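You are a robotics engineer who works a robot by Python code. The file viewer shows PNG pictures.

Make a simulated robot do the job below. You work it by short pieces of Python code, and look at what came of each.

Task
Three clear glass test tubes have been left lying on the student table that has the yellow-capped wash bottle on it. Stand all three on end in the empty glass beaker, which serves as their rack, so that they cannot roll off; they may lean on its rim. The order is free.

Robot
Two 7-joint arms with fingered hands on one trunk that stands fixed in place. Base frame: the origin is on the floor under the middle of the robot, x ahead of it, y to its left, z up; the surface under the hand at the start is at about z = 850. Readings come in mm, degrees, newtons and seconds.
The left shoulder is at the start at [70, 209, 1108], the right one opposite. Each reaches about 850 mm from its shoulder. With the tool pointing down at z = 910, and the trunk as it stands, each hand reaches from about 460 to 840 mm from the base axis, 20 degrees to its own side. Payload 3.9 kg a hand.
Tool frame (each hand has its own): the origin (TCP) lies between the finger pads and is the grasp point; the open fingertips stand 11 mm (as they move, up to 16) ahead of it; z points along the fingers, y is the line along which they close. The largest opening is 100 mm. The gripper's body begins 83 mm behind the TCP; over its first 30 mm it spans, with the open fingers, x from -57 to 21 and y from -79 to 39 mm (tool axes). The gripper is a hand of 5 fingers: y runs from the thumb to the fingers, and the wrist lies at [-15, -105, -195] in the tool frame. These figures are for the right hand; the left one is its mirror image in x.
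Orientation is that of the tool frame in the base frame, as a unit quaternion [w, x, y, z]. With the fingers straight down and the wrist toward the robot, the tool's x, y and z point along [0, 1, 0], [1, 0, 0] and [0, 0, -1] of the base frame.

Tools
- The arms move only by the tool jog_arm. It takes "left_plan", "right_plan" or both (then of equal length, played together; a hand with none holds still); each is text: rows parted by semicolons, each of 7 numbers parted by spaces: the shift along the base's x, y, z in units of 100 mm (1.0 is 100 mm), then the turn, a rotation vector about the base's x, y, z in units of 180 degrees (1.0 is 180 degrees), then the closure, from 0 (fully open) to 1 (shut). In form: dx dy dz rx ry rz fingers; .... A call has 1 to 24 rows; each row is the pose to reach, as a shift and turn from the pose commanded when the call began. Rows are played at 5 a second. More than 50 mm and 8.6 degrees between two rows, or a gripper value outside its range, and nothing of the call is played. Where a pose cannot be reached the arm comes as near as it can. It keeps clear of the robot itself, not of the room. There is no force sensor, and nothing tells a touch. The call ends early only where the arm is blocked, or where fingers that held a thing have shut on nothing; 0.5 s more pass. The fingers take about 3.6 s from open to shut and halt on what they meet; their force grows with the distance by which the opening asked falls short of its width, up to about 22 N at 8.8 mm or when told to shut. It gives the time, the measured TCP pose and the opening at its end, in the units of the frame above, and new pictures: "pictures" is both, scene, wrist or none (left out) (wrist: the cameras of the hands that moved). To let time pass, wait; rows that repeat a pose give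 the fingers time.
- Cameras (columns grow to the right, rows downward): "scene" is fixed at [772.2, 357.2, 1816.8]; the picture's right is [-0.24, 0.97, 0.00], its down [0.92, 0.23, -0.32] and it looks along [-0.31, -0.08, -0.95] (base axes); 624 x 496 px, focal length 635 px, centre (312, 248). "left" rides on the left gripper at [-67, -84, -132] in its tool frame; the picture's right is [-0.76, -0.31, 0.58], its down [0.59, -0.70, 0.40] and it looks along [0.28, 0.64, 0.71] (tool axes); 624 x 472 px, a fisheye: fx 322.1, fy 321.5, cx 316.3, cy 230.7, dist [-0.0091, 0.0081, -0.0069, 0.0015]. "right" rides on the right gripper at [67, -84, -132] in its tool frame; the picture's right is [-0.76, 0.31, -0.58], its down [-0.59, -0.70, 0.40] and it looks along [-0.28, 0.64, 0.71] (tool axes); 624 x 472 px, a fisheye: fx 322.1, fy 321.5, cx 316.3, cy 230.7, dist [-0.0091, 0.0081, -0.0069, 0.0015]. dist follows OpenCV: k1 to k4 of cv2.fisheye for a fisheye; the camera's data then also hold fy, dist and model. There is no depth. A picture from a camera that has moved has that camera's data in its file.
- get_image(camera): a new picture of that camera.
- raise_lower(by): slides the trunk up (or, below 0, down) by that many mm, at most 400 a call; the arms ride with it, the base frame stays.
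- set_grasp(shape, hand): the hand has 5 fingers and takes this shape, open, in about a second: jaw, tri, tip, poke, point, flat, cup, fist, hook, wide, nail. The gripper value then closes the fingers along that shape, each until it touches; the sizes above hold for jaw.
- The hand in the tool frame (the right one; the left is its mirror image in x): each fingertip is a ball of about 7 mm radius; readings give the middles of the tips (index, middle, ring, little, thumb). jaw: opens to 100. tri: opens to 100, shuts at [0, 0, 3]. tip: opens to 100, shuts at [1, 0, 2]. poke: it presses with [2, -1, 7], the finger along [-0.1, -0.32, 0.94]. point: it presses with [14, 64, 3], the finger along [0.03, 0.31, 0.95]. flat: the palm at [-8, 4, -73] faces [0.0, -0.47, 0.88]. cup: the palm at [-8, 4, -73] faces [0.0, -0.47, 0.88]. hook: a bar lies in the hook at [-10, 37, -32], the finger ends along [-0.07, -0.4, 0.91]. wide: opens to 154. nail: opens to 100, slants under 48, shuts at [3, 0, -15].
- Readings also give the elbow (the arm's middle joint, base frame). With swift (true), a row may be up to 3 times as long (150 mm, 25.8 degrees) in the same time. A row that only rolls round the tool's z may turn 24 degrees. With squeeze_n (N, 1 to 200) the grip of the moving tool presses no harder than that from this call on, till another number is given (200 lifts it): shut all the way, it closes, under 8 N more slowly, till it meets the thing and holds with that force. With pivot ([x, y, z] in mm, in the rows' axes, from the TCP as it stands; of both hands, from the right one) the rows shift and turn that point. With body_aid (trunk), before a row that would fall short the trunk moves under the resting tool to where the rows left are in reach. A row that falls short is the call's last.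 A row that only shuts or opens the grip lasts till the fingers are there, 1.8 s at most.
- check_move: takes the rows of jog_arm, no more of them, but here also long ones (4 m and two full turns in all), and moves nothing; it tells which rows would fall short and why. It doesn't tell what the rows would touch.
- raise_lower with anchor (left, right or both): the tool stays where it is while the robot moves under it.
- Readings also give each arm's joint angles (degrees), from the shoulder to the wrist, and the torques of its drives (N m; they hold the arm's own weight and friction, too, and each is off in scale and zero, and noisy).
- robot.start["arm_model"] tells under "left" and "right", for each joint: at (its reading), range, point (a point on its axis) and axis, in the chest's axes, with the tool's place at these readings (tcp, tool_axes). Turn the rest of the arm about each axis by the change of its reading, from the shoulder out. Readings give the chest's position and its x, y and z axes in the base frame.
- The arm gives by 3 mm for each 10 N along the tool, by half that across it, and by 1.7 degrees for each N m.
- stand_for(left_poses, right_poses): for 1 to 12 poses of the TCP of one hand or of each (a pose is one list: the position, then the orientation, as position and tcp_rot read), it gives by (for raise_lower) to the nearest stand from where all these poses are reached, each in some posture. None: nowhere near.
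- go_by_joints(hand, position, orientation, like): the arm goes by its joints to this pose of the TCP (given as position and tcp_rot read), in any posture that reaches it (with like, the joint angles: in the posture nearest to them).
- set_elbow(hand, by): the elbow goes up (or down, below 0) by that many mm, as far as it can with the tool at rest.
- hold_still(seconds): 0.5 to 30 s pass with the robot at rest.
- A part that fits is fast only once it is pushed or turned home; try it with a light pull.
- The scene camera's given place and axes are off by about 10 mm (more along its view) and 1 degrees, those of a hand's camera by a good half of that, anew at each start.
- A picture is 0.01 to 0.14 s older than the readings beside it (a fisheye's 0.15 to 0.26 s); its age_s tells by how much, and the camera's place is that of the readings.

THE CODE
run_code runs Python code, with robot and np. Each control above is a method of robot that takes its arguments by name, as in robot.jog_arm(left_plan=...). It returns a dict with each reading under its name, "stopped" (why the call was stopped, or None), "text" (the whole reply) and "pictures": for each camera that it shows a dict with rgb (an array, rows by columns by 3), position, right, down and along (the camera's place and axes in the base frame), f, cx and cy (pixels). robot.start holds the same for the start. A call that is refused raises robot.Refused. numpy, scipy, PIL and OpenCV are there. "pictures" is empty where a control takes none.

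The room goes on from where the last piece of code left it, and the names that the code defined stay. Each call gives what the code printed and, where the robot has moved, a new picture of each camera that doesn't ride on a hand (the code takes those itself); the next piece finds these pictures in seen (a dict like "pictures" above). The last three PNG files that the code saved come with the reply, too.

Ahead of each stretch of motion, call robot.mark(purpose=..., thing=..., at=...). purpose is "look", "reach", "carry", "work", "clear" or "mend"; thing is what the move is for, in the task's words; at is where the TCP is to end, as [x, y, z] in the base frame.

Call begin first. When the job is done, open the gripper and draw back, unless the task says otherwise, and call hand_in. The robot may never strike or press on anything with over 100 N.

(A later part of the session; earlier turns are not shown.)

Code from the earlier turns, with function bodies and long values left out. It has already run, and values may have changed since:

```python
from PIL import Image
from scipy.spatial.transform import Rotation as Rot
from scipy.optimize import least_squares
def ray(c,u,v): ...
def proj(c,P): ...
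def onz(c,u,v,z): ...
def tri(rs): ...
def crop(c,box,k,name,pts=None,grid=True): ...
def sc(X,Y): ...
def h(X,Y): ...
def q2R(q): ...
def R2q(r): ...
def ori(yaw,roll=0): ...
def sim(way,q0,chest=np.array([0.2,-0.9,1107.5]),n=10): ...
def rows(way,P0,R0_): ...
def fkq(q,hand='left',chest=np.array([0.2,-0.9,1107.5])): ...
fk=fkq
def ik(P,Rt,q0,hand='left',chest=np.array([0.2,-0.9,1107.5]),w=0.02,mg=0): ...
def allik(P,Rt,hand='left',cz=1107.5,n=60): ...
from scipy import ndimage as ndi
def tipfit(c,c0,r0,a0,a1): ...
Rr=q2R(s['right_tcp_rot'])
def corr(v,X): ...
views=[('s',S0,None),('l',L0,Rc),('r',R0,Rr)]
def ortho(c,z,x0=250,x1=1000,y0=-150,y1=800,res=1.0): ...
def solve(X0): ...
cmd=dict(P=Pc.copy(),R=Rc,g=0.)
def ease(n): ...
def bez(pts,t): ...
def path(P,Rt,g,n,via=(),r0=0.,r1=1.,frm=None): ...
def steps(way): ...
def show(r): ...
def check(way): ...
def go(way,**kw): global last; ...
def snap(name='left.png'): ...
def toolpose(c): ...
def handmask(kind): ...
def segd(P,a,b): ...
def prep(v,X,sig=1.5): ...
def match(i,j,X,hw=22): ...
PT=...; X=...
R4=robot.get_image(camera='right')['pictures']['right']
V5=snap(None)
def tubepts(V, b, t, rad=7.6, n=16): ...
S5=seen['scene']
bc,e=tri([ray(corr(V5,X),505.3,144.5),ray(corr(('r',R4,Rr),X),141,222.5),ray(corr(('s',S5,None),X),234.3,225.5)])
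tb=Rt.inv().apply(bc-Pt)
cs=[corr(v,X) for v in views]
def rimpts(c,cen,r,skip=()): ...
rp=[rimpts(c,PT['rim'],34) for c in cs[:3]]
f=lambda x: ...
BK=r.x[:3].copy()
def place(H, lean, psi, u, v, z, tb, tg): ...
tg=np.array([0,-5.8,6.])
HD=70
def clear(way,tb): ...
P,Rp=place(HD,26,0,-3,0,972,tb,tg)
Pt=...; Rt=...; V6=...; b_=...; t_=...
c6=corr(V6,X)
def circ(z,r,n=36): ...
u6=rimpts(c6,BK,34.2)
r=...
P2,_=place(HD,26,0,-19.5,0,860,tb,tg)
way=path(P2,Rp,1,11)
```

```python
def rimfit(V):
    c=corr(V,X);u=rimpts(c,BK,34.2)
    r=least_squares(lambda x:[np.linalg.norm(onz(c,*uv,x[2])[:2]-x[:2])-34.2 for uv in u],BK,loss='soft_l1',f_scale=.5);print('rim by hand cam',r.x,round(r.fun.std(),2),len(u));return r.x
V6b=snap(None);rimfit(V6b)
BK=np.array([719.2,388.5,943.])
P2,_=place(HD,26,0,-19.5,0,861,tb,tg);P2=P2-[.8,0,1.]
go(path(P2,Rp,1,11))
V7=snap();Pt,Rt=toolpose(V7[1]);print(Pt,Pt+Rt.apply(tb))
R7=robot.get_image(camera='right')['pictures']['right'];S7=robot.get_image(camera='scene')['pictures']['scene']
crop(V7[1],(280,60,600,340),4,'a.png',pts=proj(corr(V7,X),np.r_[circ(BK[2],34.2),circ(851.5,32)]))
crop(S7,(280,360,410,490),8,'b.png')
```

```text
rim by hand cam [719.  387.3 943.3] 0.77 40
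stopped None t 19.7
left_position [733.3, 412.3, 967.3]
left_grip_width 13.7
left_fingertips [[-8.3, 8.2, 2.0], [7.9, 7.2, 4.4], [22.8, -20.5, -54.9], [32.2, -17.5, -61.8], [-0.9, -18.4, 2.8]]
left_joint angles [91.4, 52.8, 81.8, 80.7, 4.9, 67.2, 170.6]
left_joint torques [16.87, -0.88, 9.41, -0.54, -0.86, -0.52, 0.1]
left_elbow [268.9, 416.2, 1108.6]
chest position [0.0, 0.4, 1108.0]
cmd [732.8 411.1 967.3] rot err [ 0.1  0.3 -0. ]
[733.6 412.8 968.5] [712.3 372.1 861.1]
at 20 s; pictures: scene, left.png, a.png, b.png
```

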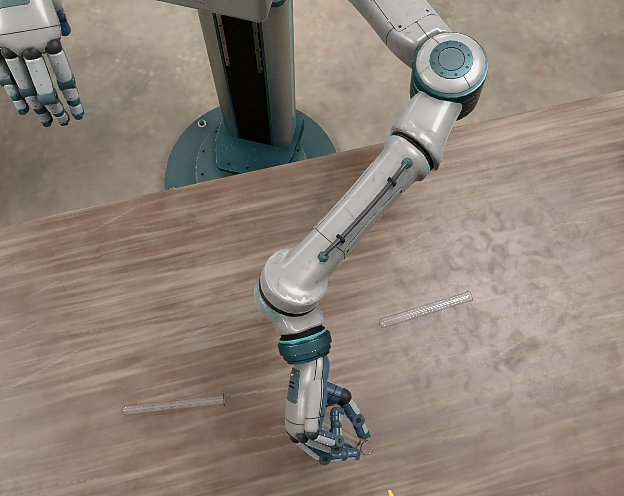

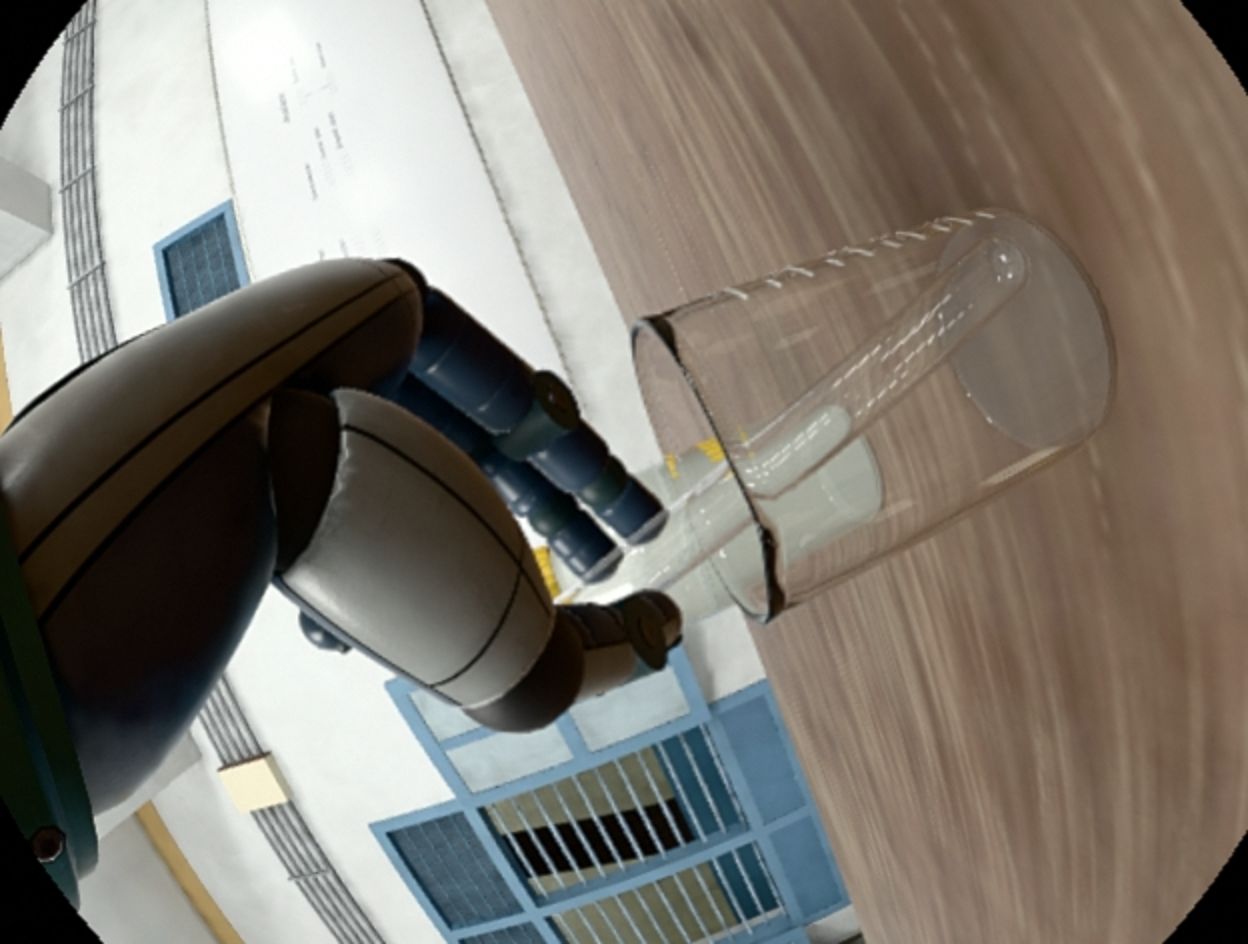

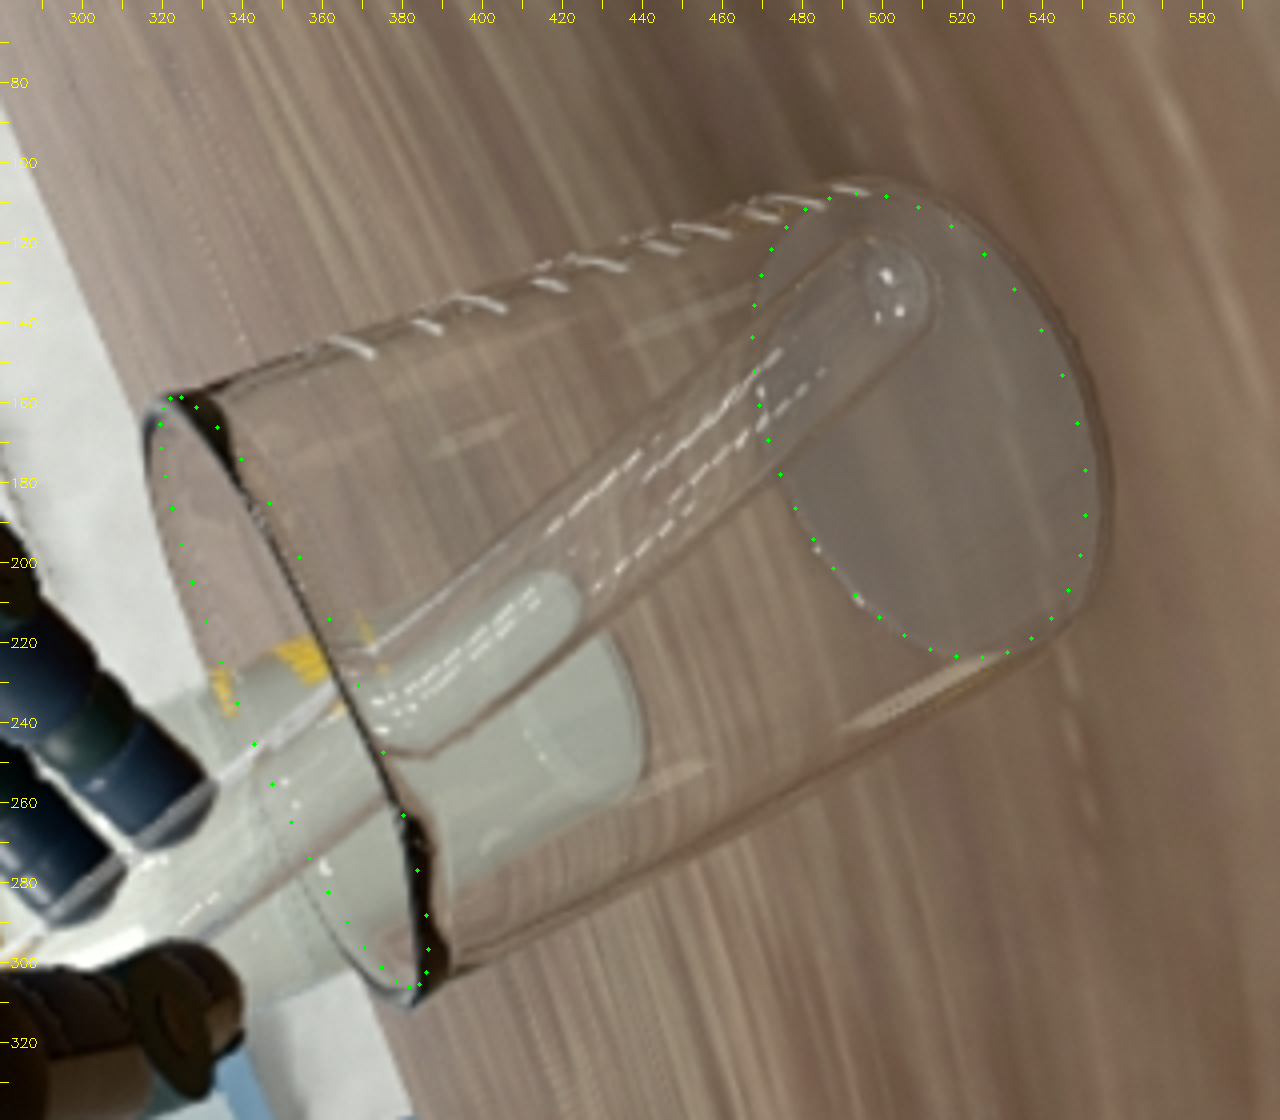

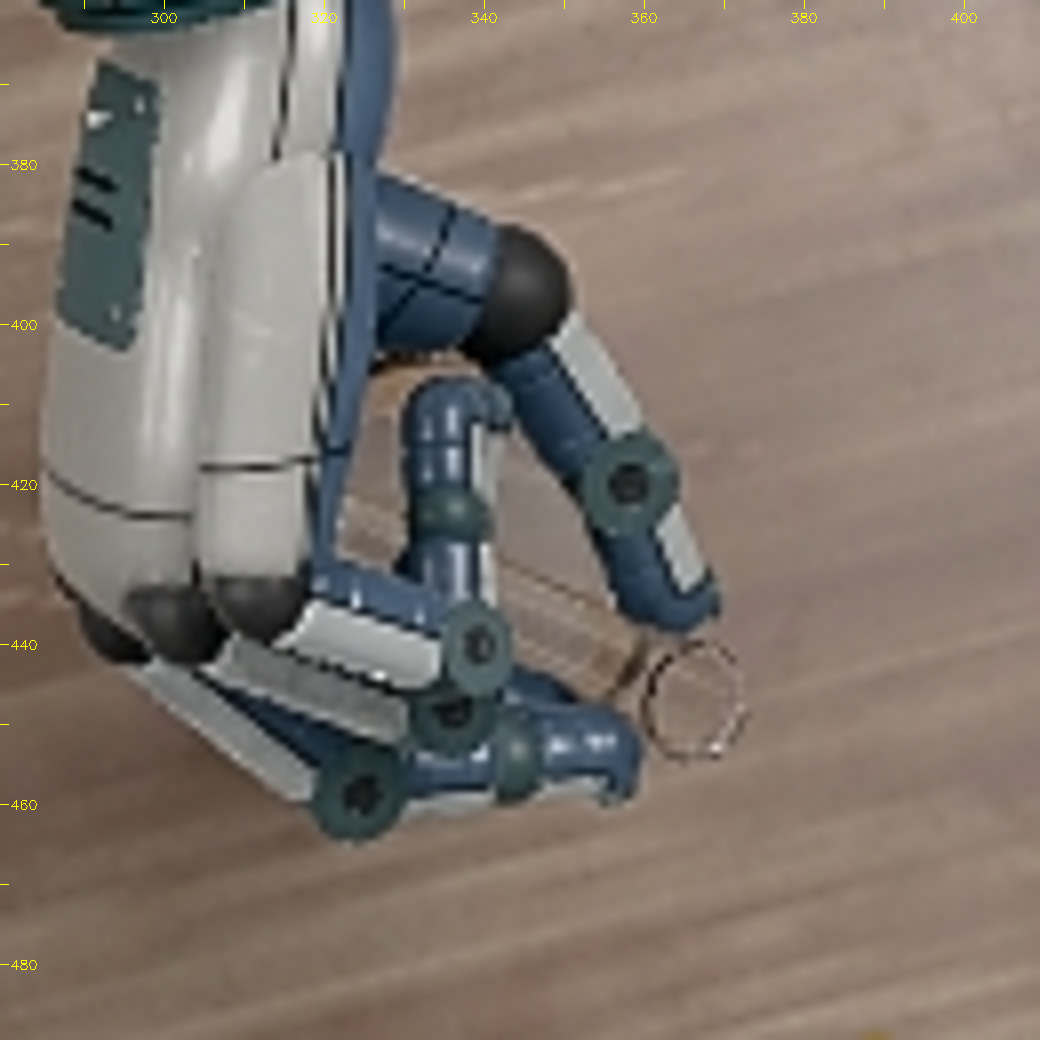

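```python
P=cmd['P'].copy();Rp=cmd['R'];zt=Rp.apply([0,0,1])
Pe=P-70*zt+[0,0,55]
robot.mark(purpose='clear',thing='first test tube',at=[float(v) for v in Pe.round()])
way=[(P,Rp,0.64)]+path(Pe,Rp,0.58,7,via=[P-45*zt+[0,0,5]],frm=dict(P=P,R=Rp,g=.64))
if check(way):
    go(way)
    V8=snap();S8=robot.get_image(camera='scene')['pictures']['scene']
    crop(S8,(280,360,410,490),8,'b.png')
qn=np.array(last['left_joint angles'])
for nm,Pg,Rg,like in(('C',[481,524,960.],ori(31.2),[100,97,85,107,-90,-85,67.]),('B',[723,195,960.],ori(20.5),[100,32,75,66,-80,-80,83.])):
    qh,e=ik(np.array(Pg),Rg,np.array(like));print(nm,qh,e)
    for t in np.linspace(0,1,11):
        q=qn*(1-t)+qh*t;p_,R_,pts,_=fk(q);print(round(t,1),p_,R_[:,2].round(2),pts[3],pts[5])
```

```text
(np.float64(25.44598434101598), np.float64(0.0))
every row is in reach
left fingertips at the last pose, as now bent (base frame): [[719.0, 348.0, 1044.0], [721.0, 356.0, 1059.0], [681.0, 322.0, 1099.0], [683.0, 319.0, 1110.0], [695.0, 361.0, 1052.0]]
stopped None t 22.5
left_position [712.9, 350.5, 1052.8]
left_grip_width 41.2
left_fingertips [[-9.3, 26.8, 4.1], [8.9, 27.7, 3.9], [24.7, -16.2, -40.7], [33.3, -16.1, -49.2], [-0.1, -28.1, 3.2]]
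left_joint angles [101.5, 50.5, 82.2, 88.6, 7.2, 82.4, 161.3]
left_joint torques [16.08, -1.31, 9.82, -0.93, -1.09, -0.69, 0.03]
left_elbow [273.3, 412.0, 1146.7]
chest position [0.0, 0.1, 1108.0]
cmd [ 711.3  351.9 1052.9] rot err [ 0.   0.2 -0.1]
C [102.1 100.1  87.  107.5 -89.  -83.3  65.1] 0.0006203168427866511
0.0 [ 712.8  350.3 1054.2] [ 0.3  0.8 -0.4] [ 272.9  411.4 1144.6] [ 557.3  228.9 1155.9]
0.1 [ 738.   369.9 1121. ] [ 0.5  0.8 -0.1] [ 254.8  428.5 1141.4] [ 548.1  261.  1157.5]
0.2 [ 744.1  367.7 1181.5] [0.7 0.7 0.3] [ 235.4  443.9 1137.8] [ 536.7  291.9 1158.6]
0.3 [ 734.4  347.6 1222.8] [0.7 0.3 0.6] [ 214.8  457.5 1134. ] [ 523.3  321.5 1159.4]
0.4 [ 714.3  318.7 1235.4] [ 0.7 -0.1  0.8] [ 193.   469.2 1129.9] [ 507.9  349.7 1159.8]
0.5 [ 688.9  293.5 1216.1] [ 0.6 -0.5  0.6] [ 170.4  479.  1125.5] [ 490.7  376.3 1159.8]
0.6 [ 661.   285.3 1168.8] [ 0.5 -0.8  0.3] [ 147.1  486.8 1121. ] [ 471.9  401.3 1159.4]
0.7 [ 630.2  304.5 1104.2] [ 0.5 -0.9 -0.1] [ 123.1  492.5 1116.3] [ 451.6  424.5 1158.8]
0.8 [ 593.1  354.8 1037.8] [ 0.4 -0.7 -0.6] [  98.8  496.1 1111.5] [ 429.9  445.7 1157.8]
0.9 [544.6 432.1 985.3] [ 0.2 -0.4 -0.9] [  74.3  497.5 1106.5] [ 407.1  465.  1156.5]
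1.0 [481. 524. 960.] [-0.  0. -1.] [  49.8  496.7 1101.5] [ 383.3  482.3 1155. ]
B [104.   32.1  74.8  67.9 -85.5 -79.7  84.4] 0.0011399467740919093
0.0 [ 712.8  350.3 1054.2] [ 0.3  0.8 -0.4] [ 272.9  411.4 1144.6] [ 557.3  228.9 1155.9]
0.1 [ 758.3  325.5 1117.4] [ 0.6  0.8 -0.1] [ 279.1  404.7 1146.5] [ 564.6  223.8 1155.1]
0.2 [ 785.1  276.8 1172.7] [0.7 0.6 0.3] [ 285.   397.8 1148.3] [ 571.6  218.6 1154.4]
0.3 [ 793.9  211.5 1207.6] [0.8 0.3 0.6] [ 290.8  390.8 1150.1] [ 578.5  213.2 1153.8]
0.4 [ 788.2  141.3 1213.6] [ 0.7 -0.2  0.7] [ 296.3  383.5 1151.9] [ 585.1  207.7 1153.4]
0.5 [ 773.6   80.4 1188.9] [ 0.6 -0.6  0.6] [ 301.5  376.  1153.8] [ 591.4  202.  1153.1]
0.6 [ 756.3   41.8 1138.9] [ 0.4 -0.9  0.3] [ 306.5  368.4 1155.6] [ 597.5  196.3 1153.1]
0.7 [ 741.3   34.9 1075.4] [ 0.2 -1.  -0.1] [ 311.2  360.6 1157.4] [ 603.3  190.4 1153.2]
0.8 [ 731.3   62.4 1014.3] [ 0.1 -0.8 -0.6] [ 315.7  352.7 1159.2] [ 608.9  184.4 1153.6]
0.9 [726.2 119.6 971.7] [ 0.1 -0.5 -0.9] [ 319.9  344.6 1161. ] [ 614.2  178.3 1154.1]
1.0 [723. 195. 960.] [-0. -0. -1.] [ 323.9  336.4 1162.7] [ 619.3  172.1 1154.9]
at 23 s; pictures: scene, left.png, b.png
```

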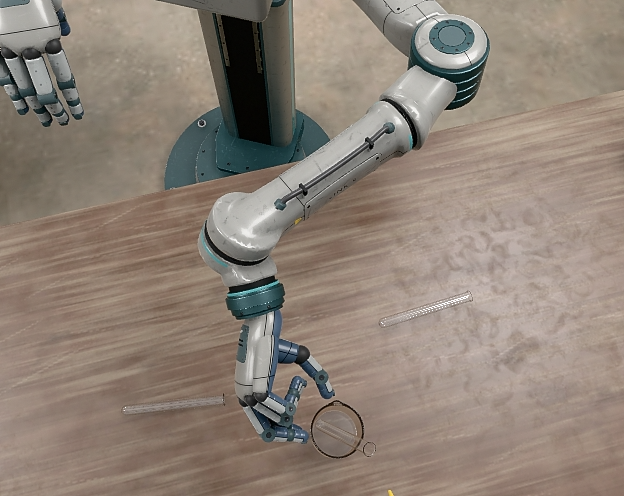

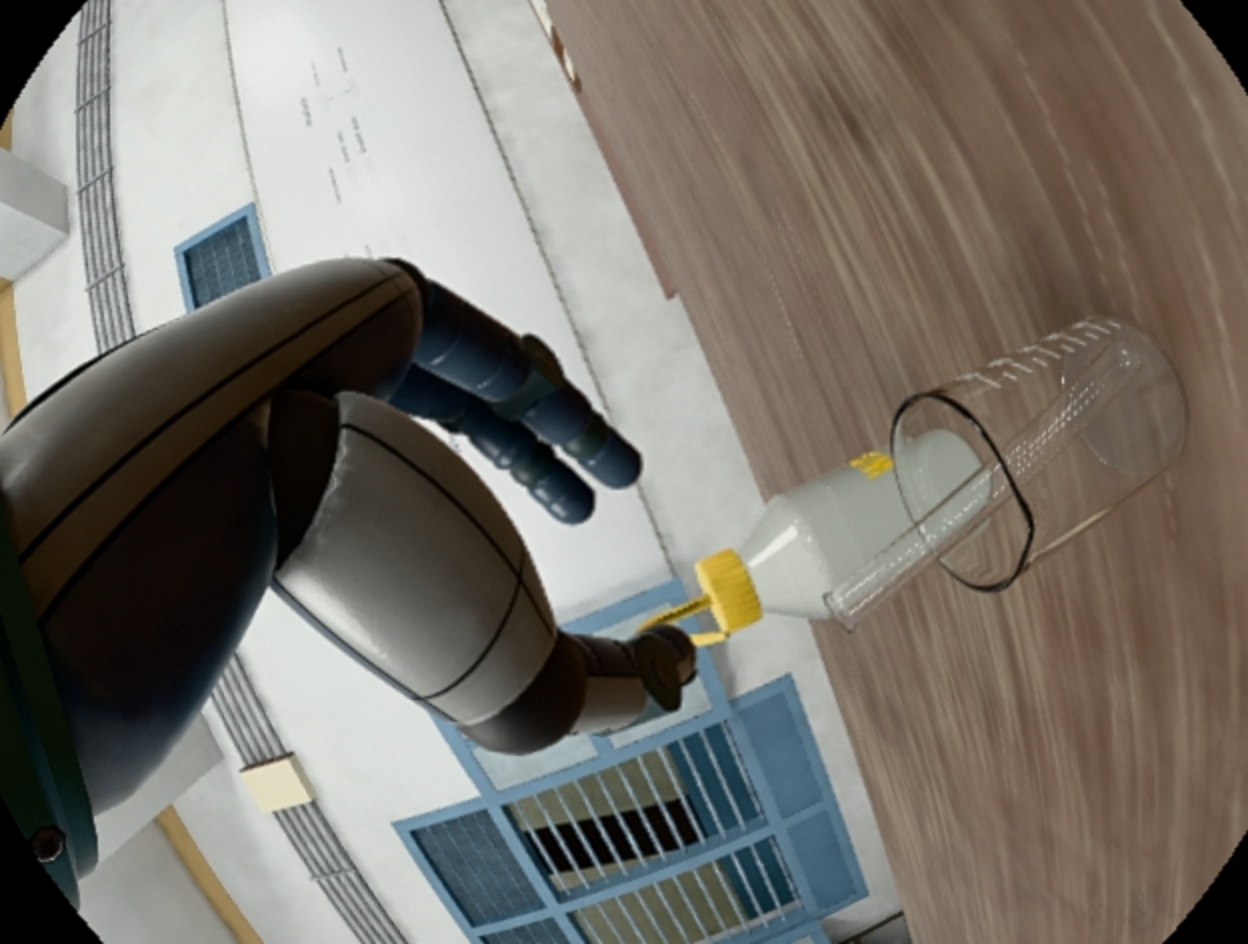

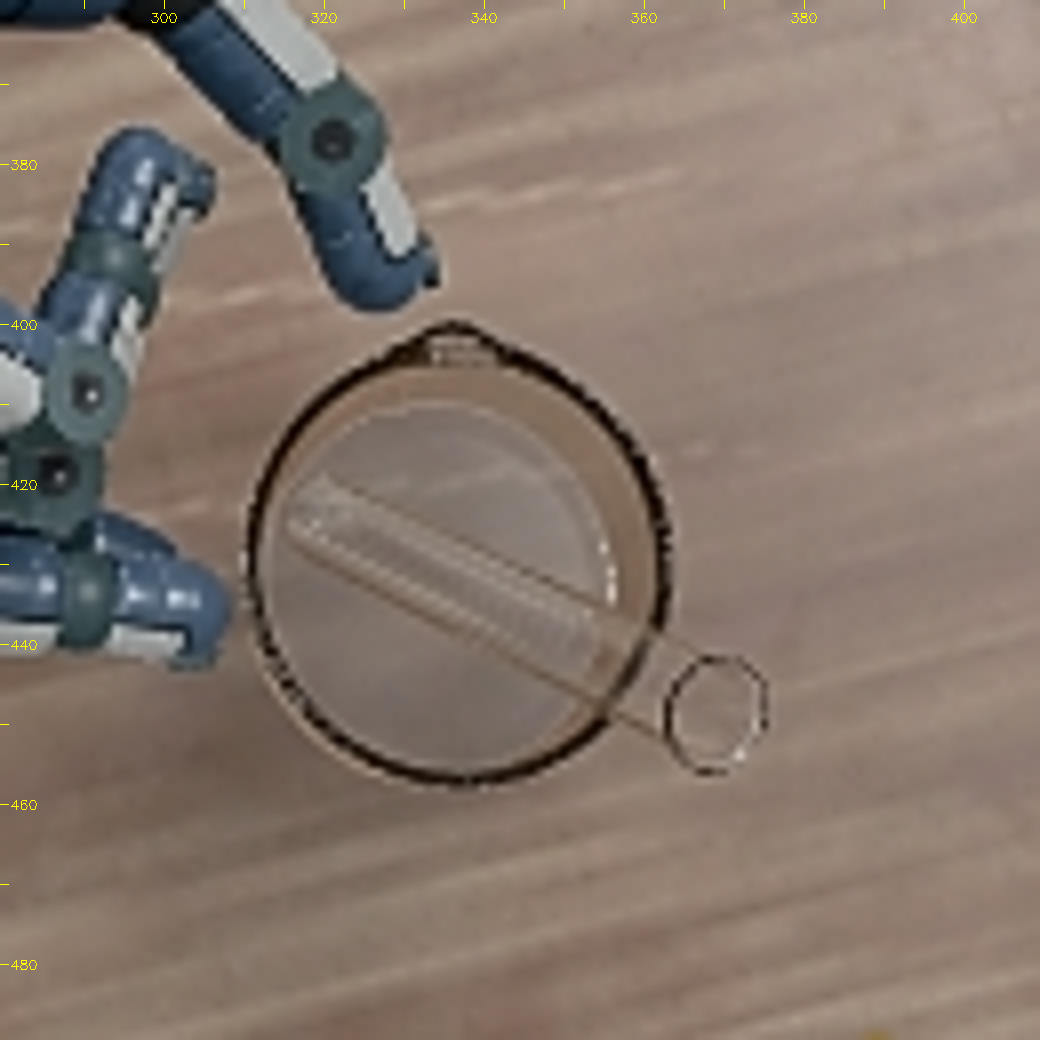

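```python
robot.mark(purpose='reach',thing='second test tube',at=[481,523,861])
Pg=np.array([481,523,955.]);Rg=ori(31.2)
qh,e=ik(Pg,Rg,np.array([102,100,87,107,-89,-83,65.]))
last=robot.go_by_joints(hand='left',position=[float(v) for v in Pg],orientation=R2q(Rg),like=[float(v) for v in qh])
cmd.update(P=Pg,R=Rg);show(last)
V9=snap();Pt,Rt=toolpose(V9[1]);print(Pt)
Image.fromarray(np.hstack([ortho(corr(v,X),857.5,430,590,390,570,.25) for v in (views[0],V9)])).save('a.png')
```

```text
stopped None t 26.5
left_position [480.6, 523.4, 954.9]
left_grip_width 41.2
left_fingertips [[-9.3, 26.8, 4.1], [8.9, 27.7, 3.9], [24.7, -16.2, -40.7], [33.3, -16.1, -49.2], [-0.7, -29.1, 2.3]]
left_joint angles [107.4, 100.3, 81.0, 108.0, -90.3, -83.2, 65.5]
left_joint torques [5.94, -2.3, 10.78, 0.36, -0.37, 0.25, 0.05]
left_elbow [51.9, 494.8, 1099.6]
chest position [-0.0, 0.1, 1111.2]
cmd [481. 523. 955.] rot err [0.2 0.  0.1]
[481.3 524.1 954.8]
at 27 s; pictures: scene, left.png, a.png
```

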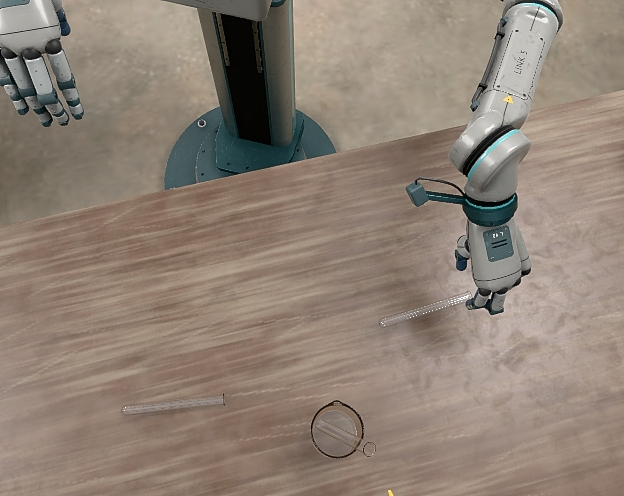

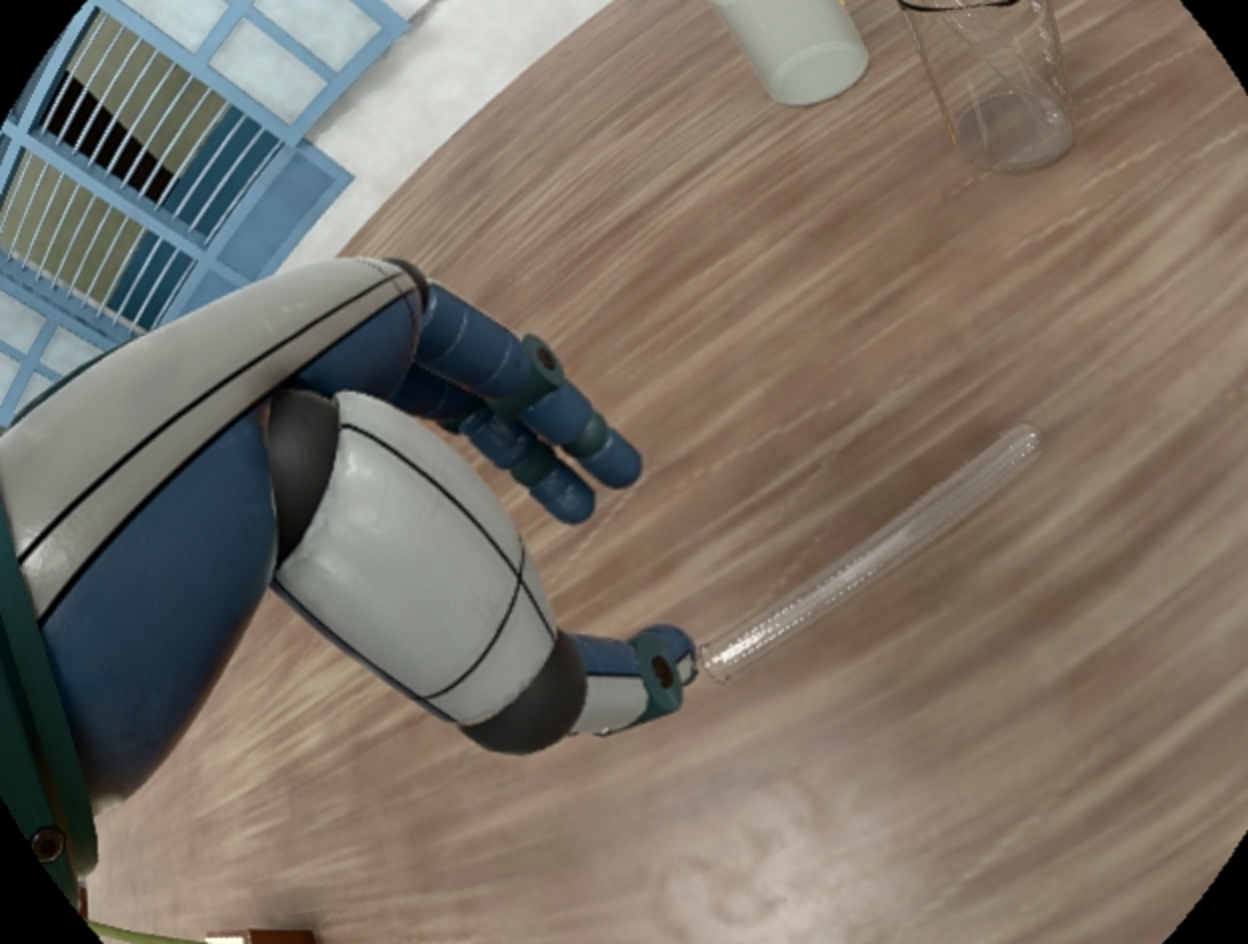

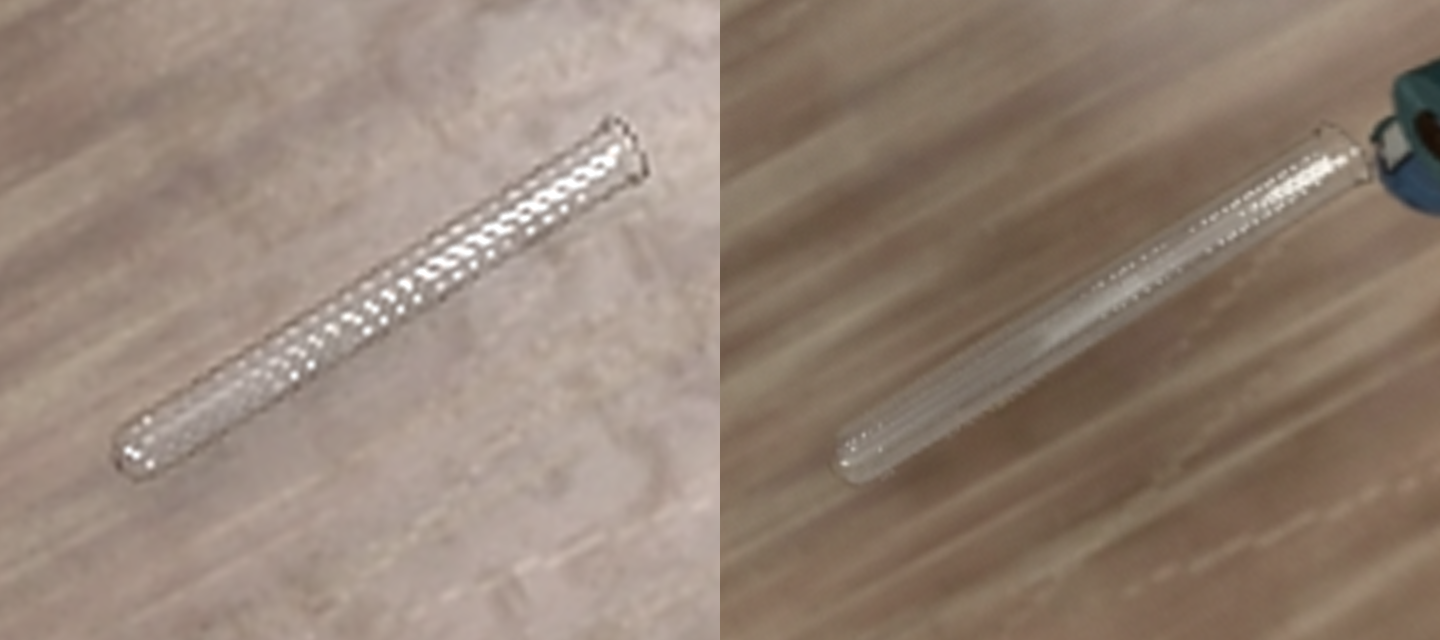

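```python
go(path([483.0,524.6,862.0],ori(32),0.66,8))
V10=snap();Pt,Rt=toolpose(V10[1]);print(Pt)
Cb=np.array([547.6,418.8,857.]);Ct=np.array([467.8,546.8,858.3])
crop(V10[1],(220,100,580,380),4,'a.png',pts=tubepts(V10,Cb,Ct))
```

```text
stopped None t 28.6
left_position [483.2, 524.0, 861.8]
left_grip_width 35.6
left_fingertips [[-8.8, 23.9, 4.0], [9.2, 23.6, 3.9], [23.8, -16.6, -41.0], [34.0, -15.6, -47.5], [0.0, -24.9, 3.2]]
left_joint angles [102.1, 99.8, 70.8, 106.8, -102.9, -66.6, 67.2]
left_joint torques [5.51, -1.54, 9.33, 0.33, -0.33, 0.06, -0.06]
left_elbow [50.7, 497.2, 1095.7]
chest position [-0.4, -0.3, 1111.2]
cmd [483.  524.6 862. ] rot err [-0.1  0.2 -0.3]
[482.3 524.8 861.9]
at 29 s; pictures: scene, left.png, a.png
```

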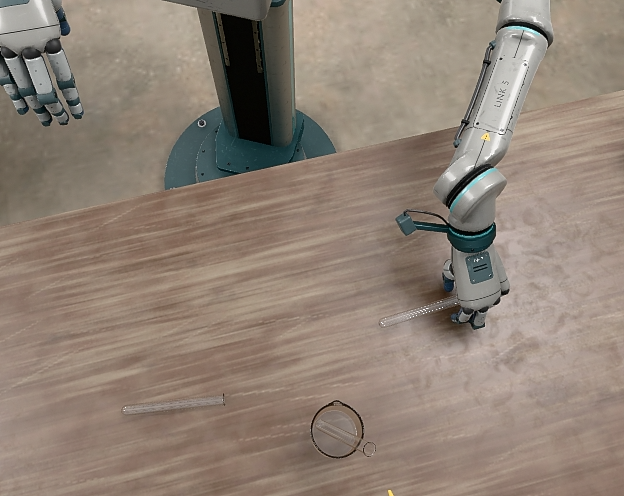

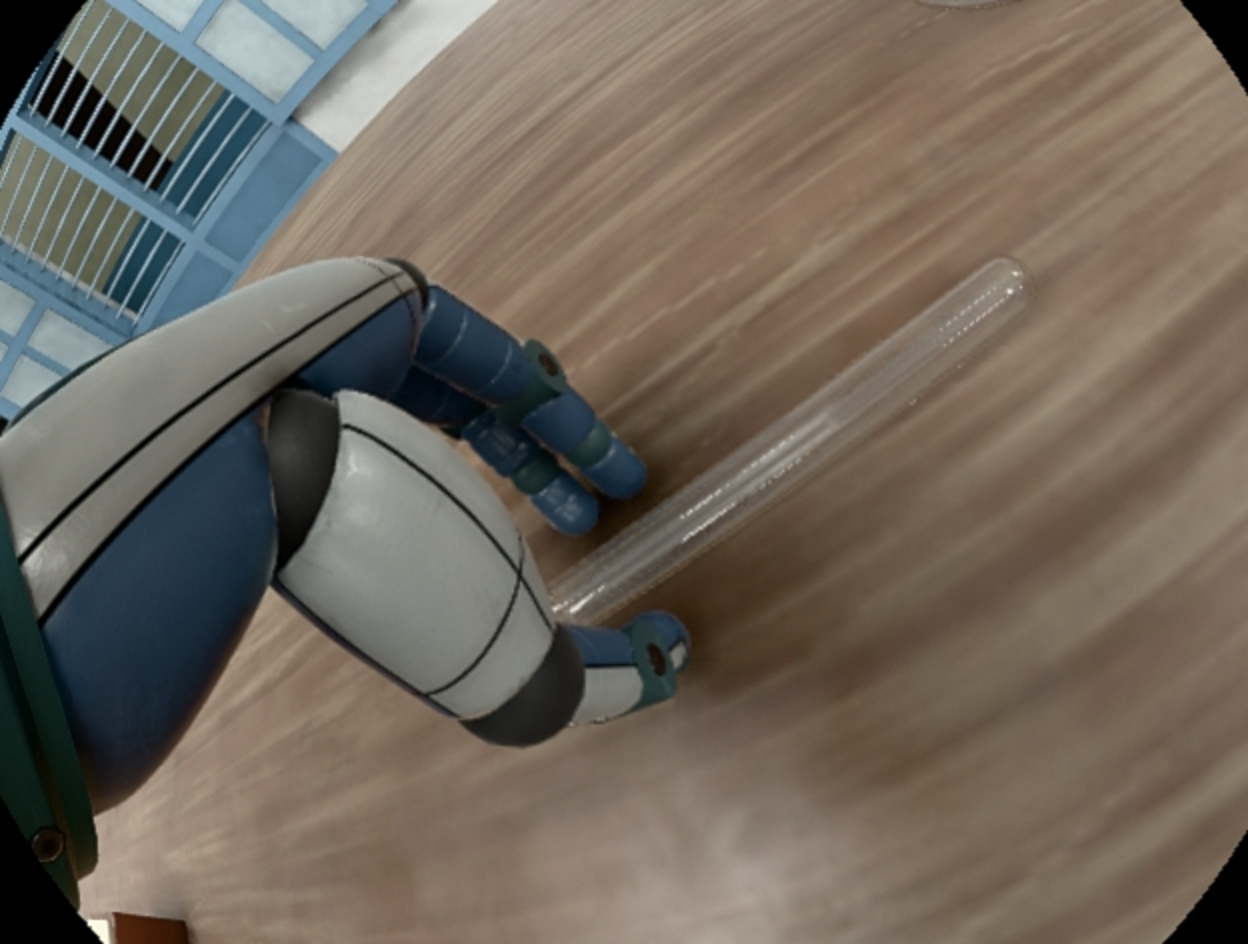

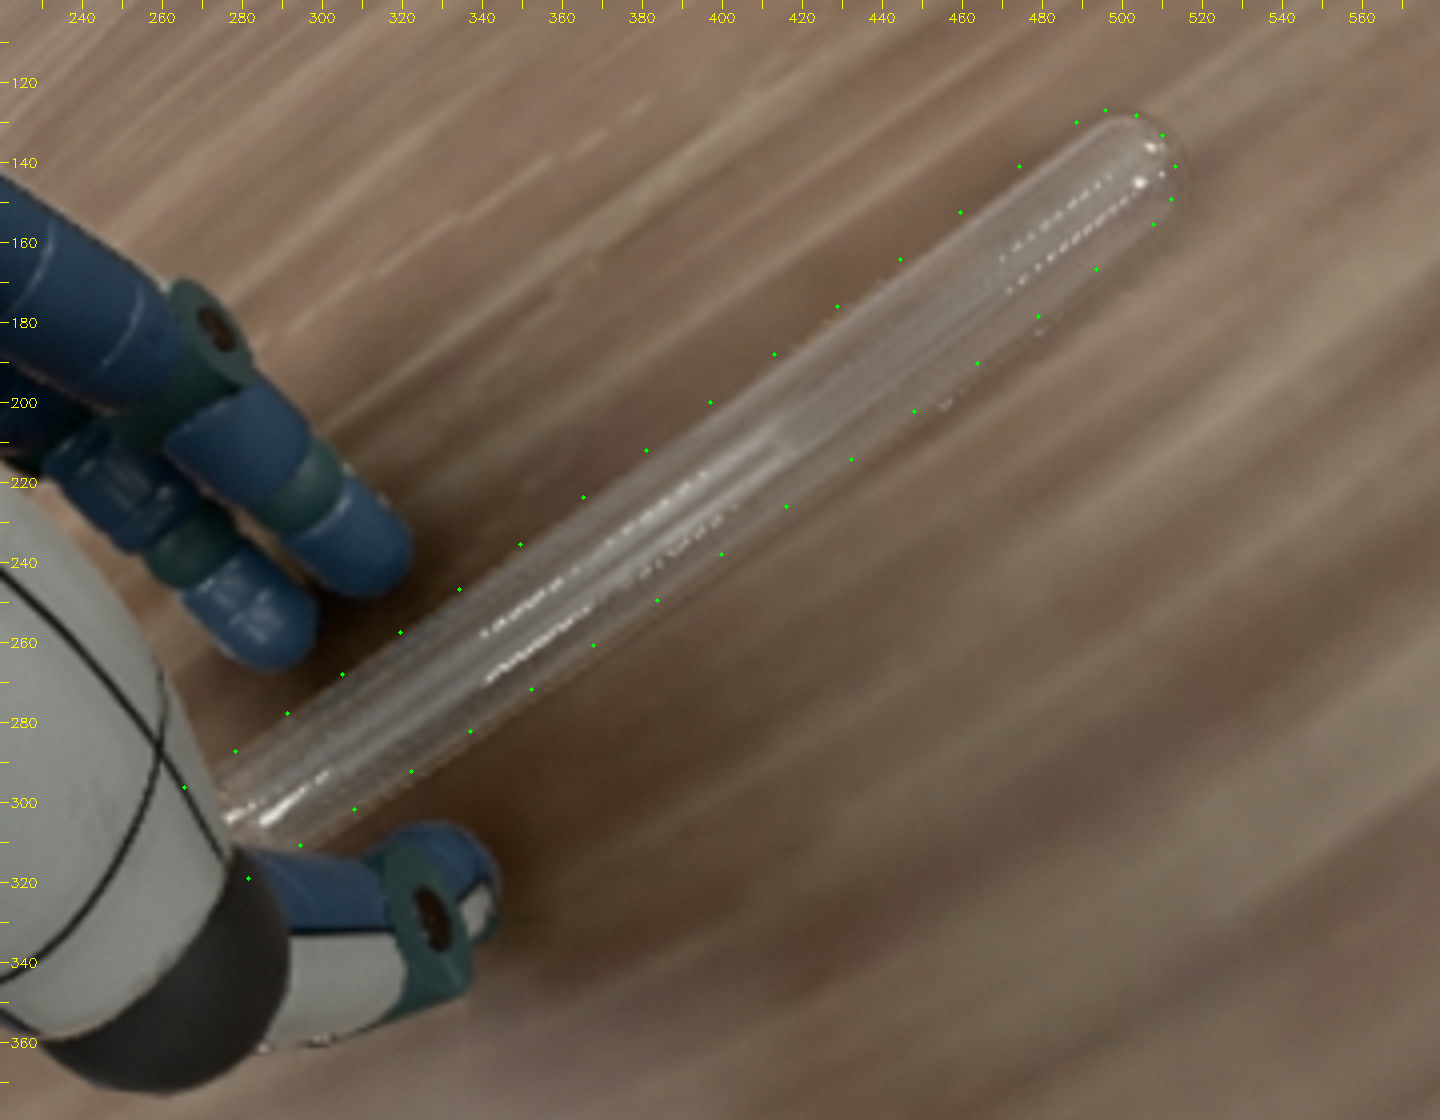

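```python
P=cmd['P']+[0,0,-.5]
go([(P,cmd['R'],0.70),(P,cmd['R'],1.0)],squeeze_n=10)
if 7<last['left_grip_width']<18 and not last['stopped']:
    robot.mark(purpose='carry',thing='second test tube',at=[742,392,975])
    go([(P+[0,0,z],cmd['R'],1.0) for z in (4,11,19,28,40,52,60)])
V11=snap()
R11=robot.get_image(camera='right')['pictures']['right'];S11=robot.get_image(camera='scene')['pictures']['scene']
crop(R11,(50,30,170,130),9,'b.png')
crop(S11,(290,280,450,480),7,'a.png')
```

```text
stopped None t 29.7
left_position [483.1, 525.1, 860.9]
left_grip_width 22.6
left_fingertips [[-7.8, 16.4, 2.8], [8.5, 15.8, 2.2], [23.0, -19.3, -49.3], [30.8, -18.3, -58.4], [-1.7, -11.7, 0.5]]
left_joint angles [102.1, 99.8, 70.7, 107.0, -103.2, -66.5, 67.3]
left_joint torques [6.19, -1.57, 10.38, 0.59, -0.39, 0.32, -0.01]
left_elbow [54.3, 495.8, 1095.5]
chest position [-0.1, 0.1, 1111.2]
cmd [483.  524.6 861.5] rot err [ 0.   0.3 -0.3]
at 30 s; pictures: scene, left.png, b.png, a.png
```

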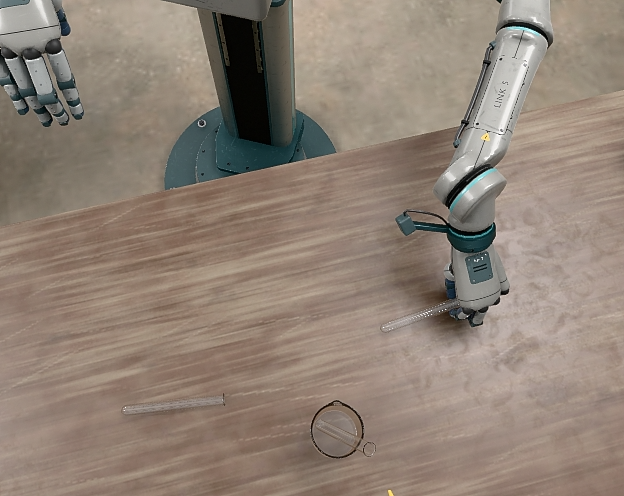

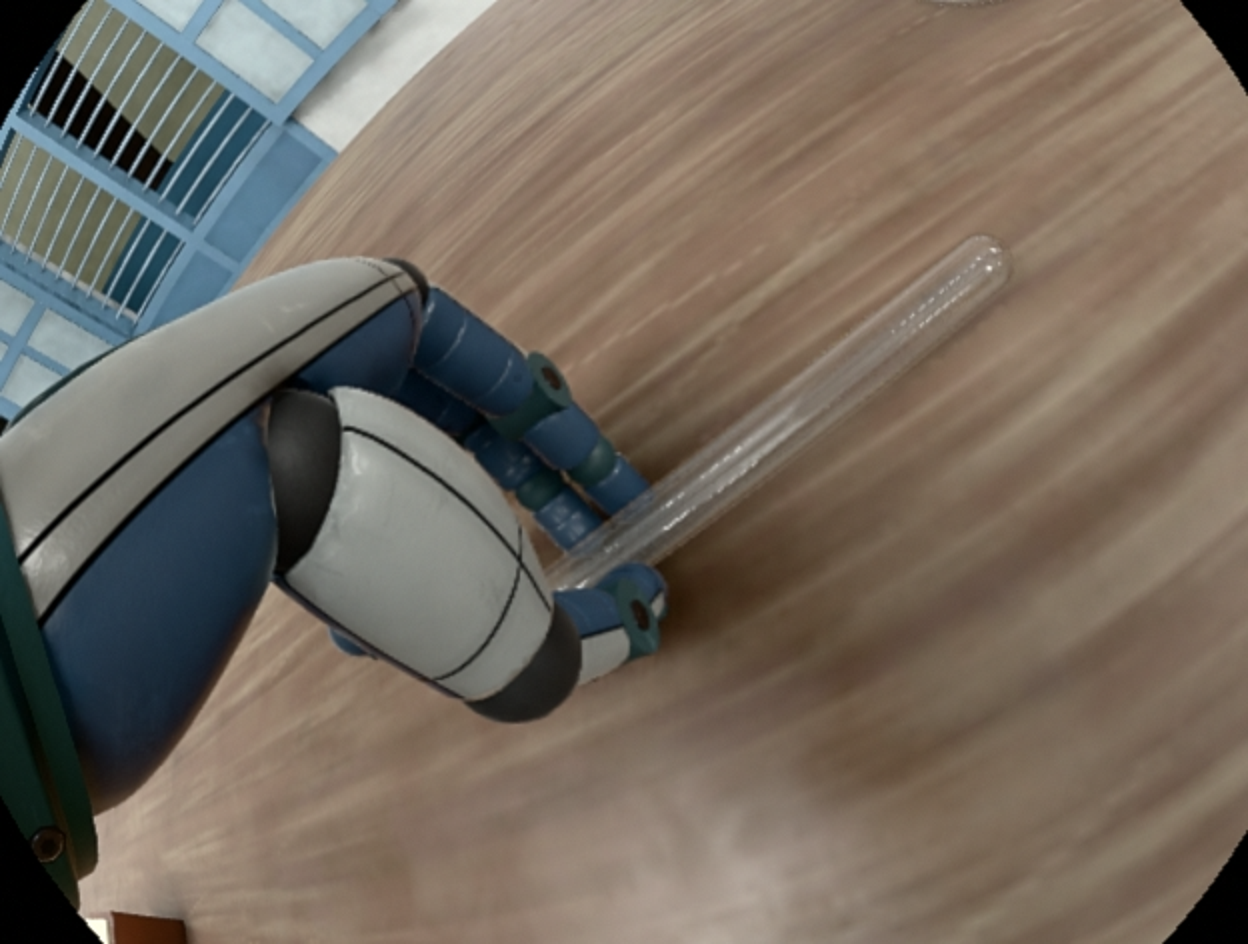

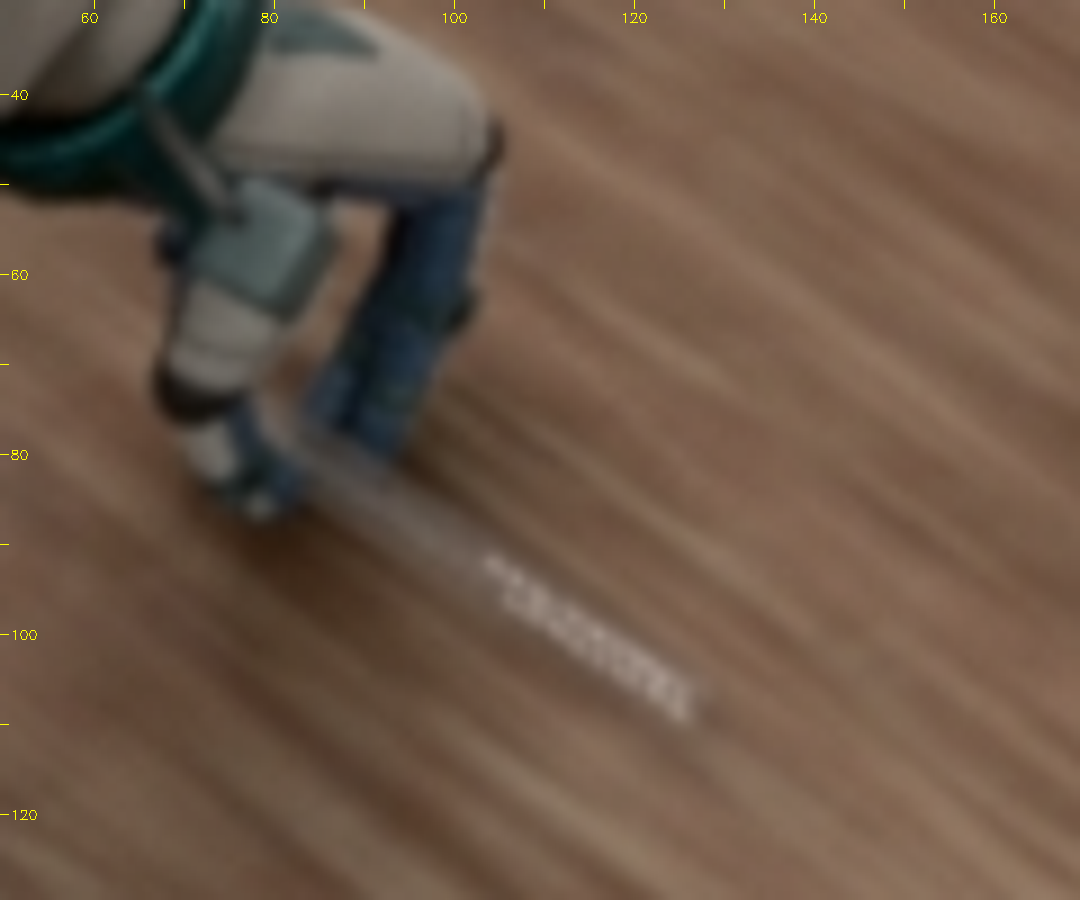

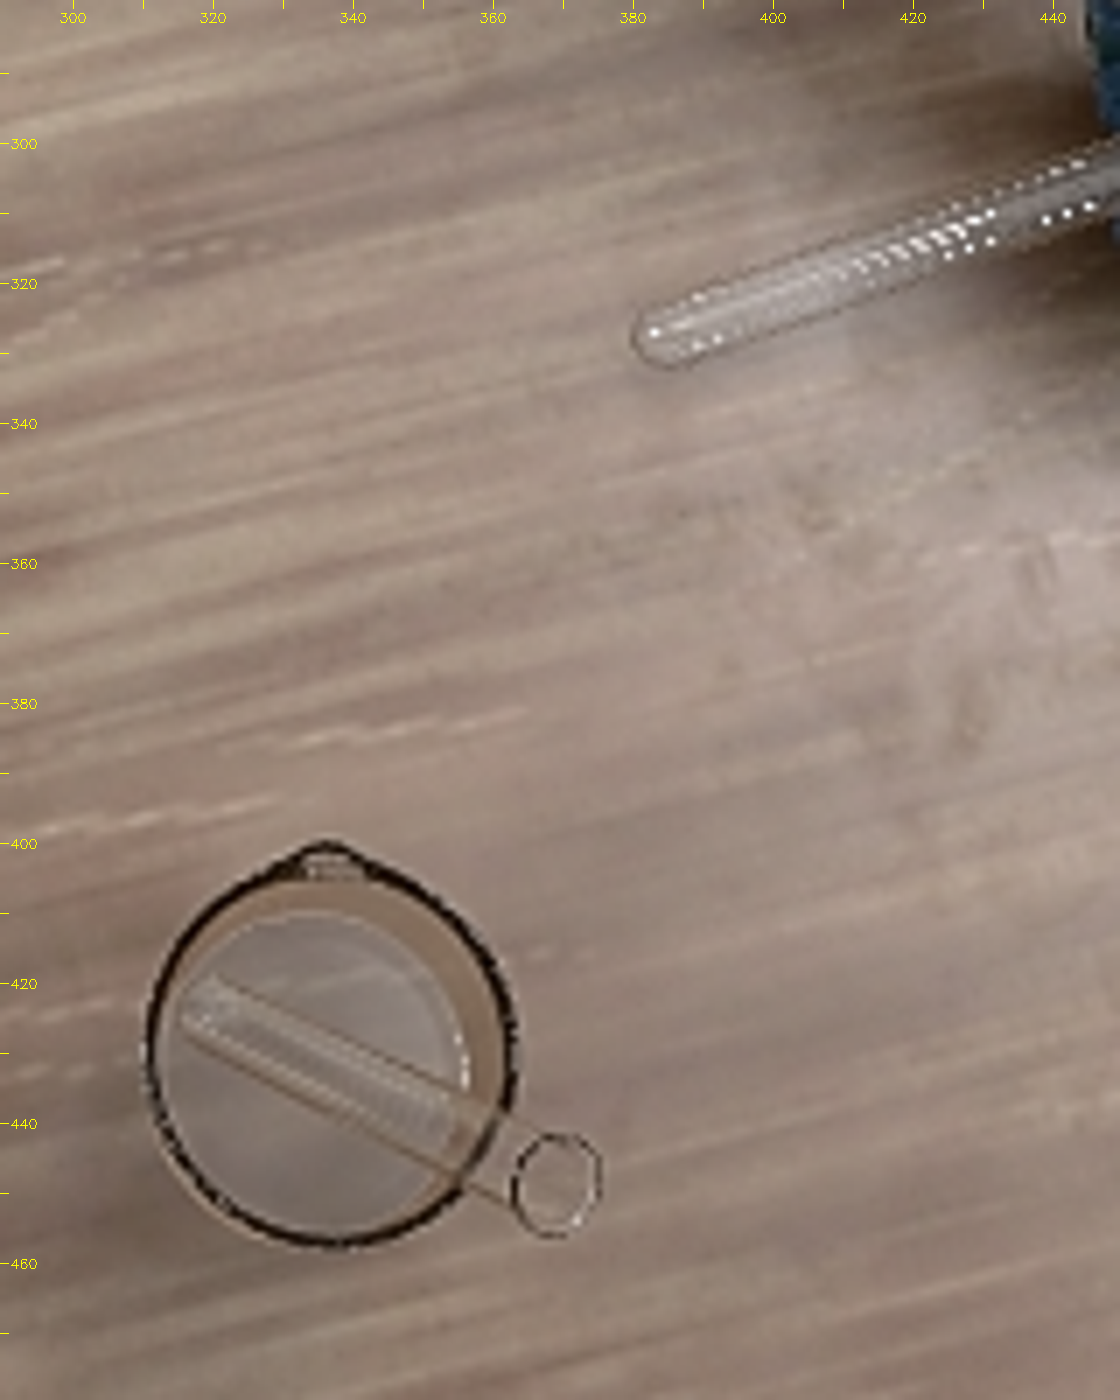

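```python
robot.mark(purpose='carry',thing='second test tube',at=[742,392,975])
go([(P+[0,0,z],cmd['R'],1.0) for z in (3,9,17,25,33)])
V11=snap()
R11=robot.get_image(camera='right')['pictures']['right'];S11=robot.get_image(camera='scene')['pictures']['scene']
crop(R11,(50,30,170,130),9,'b.png')
crop(S11,(370,260,510,350),8,'a.png')
```

```text
stopped None t 31.2
left_position [482.8, 524.5, 895.0]
left_grip_width 21.1
left_fingertips [[-7.8, 16.4, 2.8], [7.9, 15.3, 3.5], [22.9, -19.7, -55.1], [32.3, -17.4, -61.8], [-0.8, -11.0, 1.5]]
left_joint angles [104.5, 100.5, 74.0, 107.8, -98.5, -72.7, 66.5]
left_joint torques [5.87, -2.61, 10.29, 0.16, -0.44, 0.42, 0.06]
left_elbow [49.8, 499.0, 1100.7]
chest position [-0.1, 0.1, 1111.2]
cmd [483.  524.6 894.5] rot err [ 0.   0.3 -0.3]
at 31 s; pictures: scene, left.png, b.png, a.png
```

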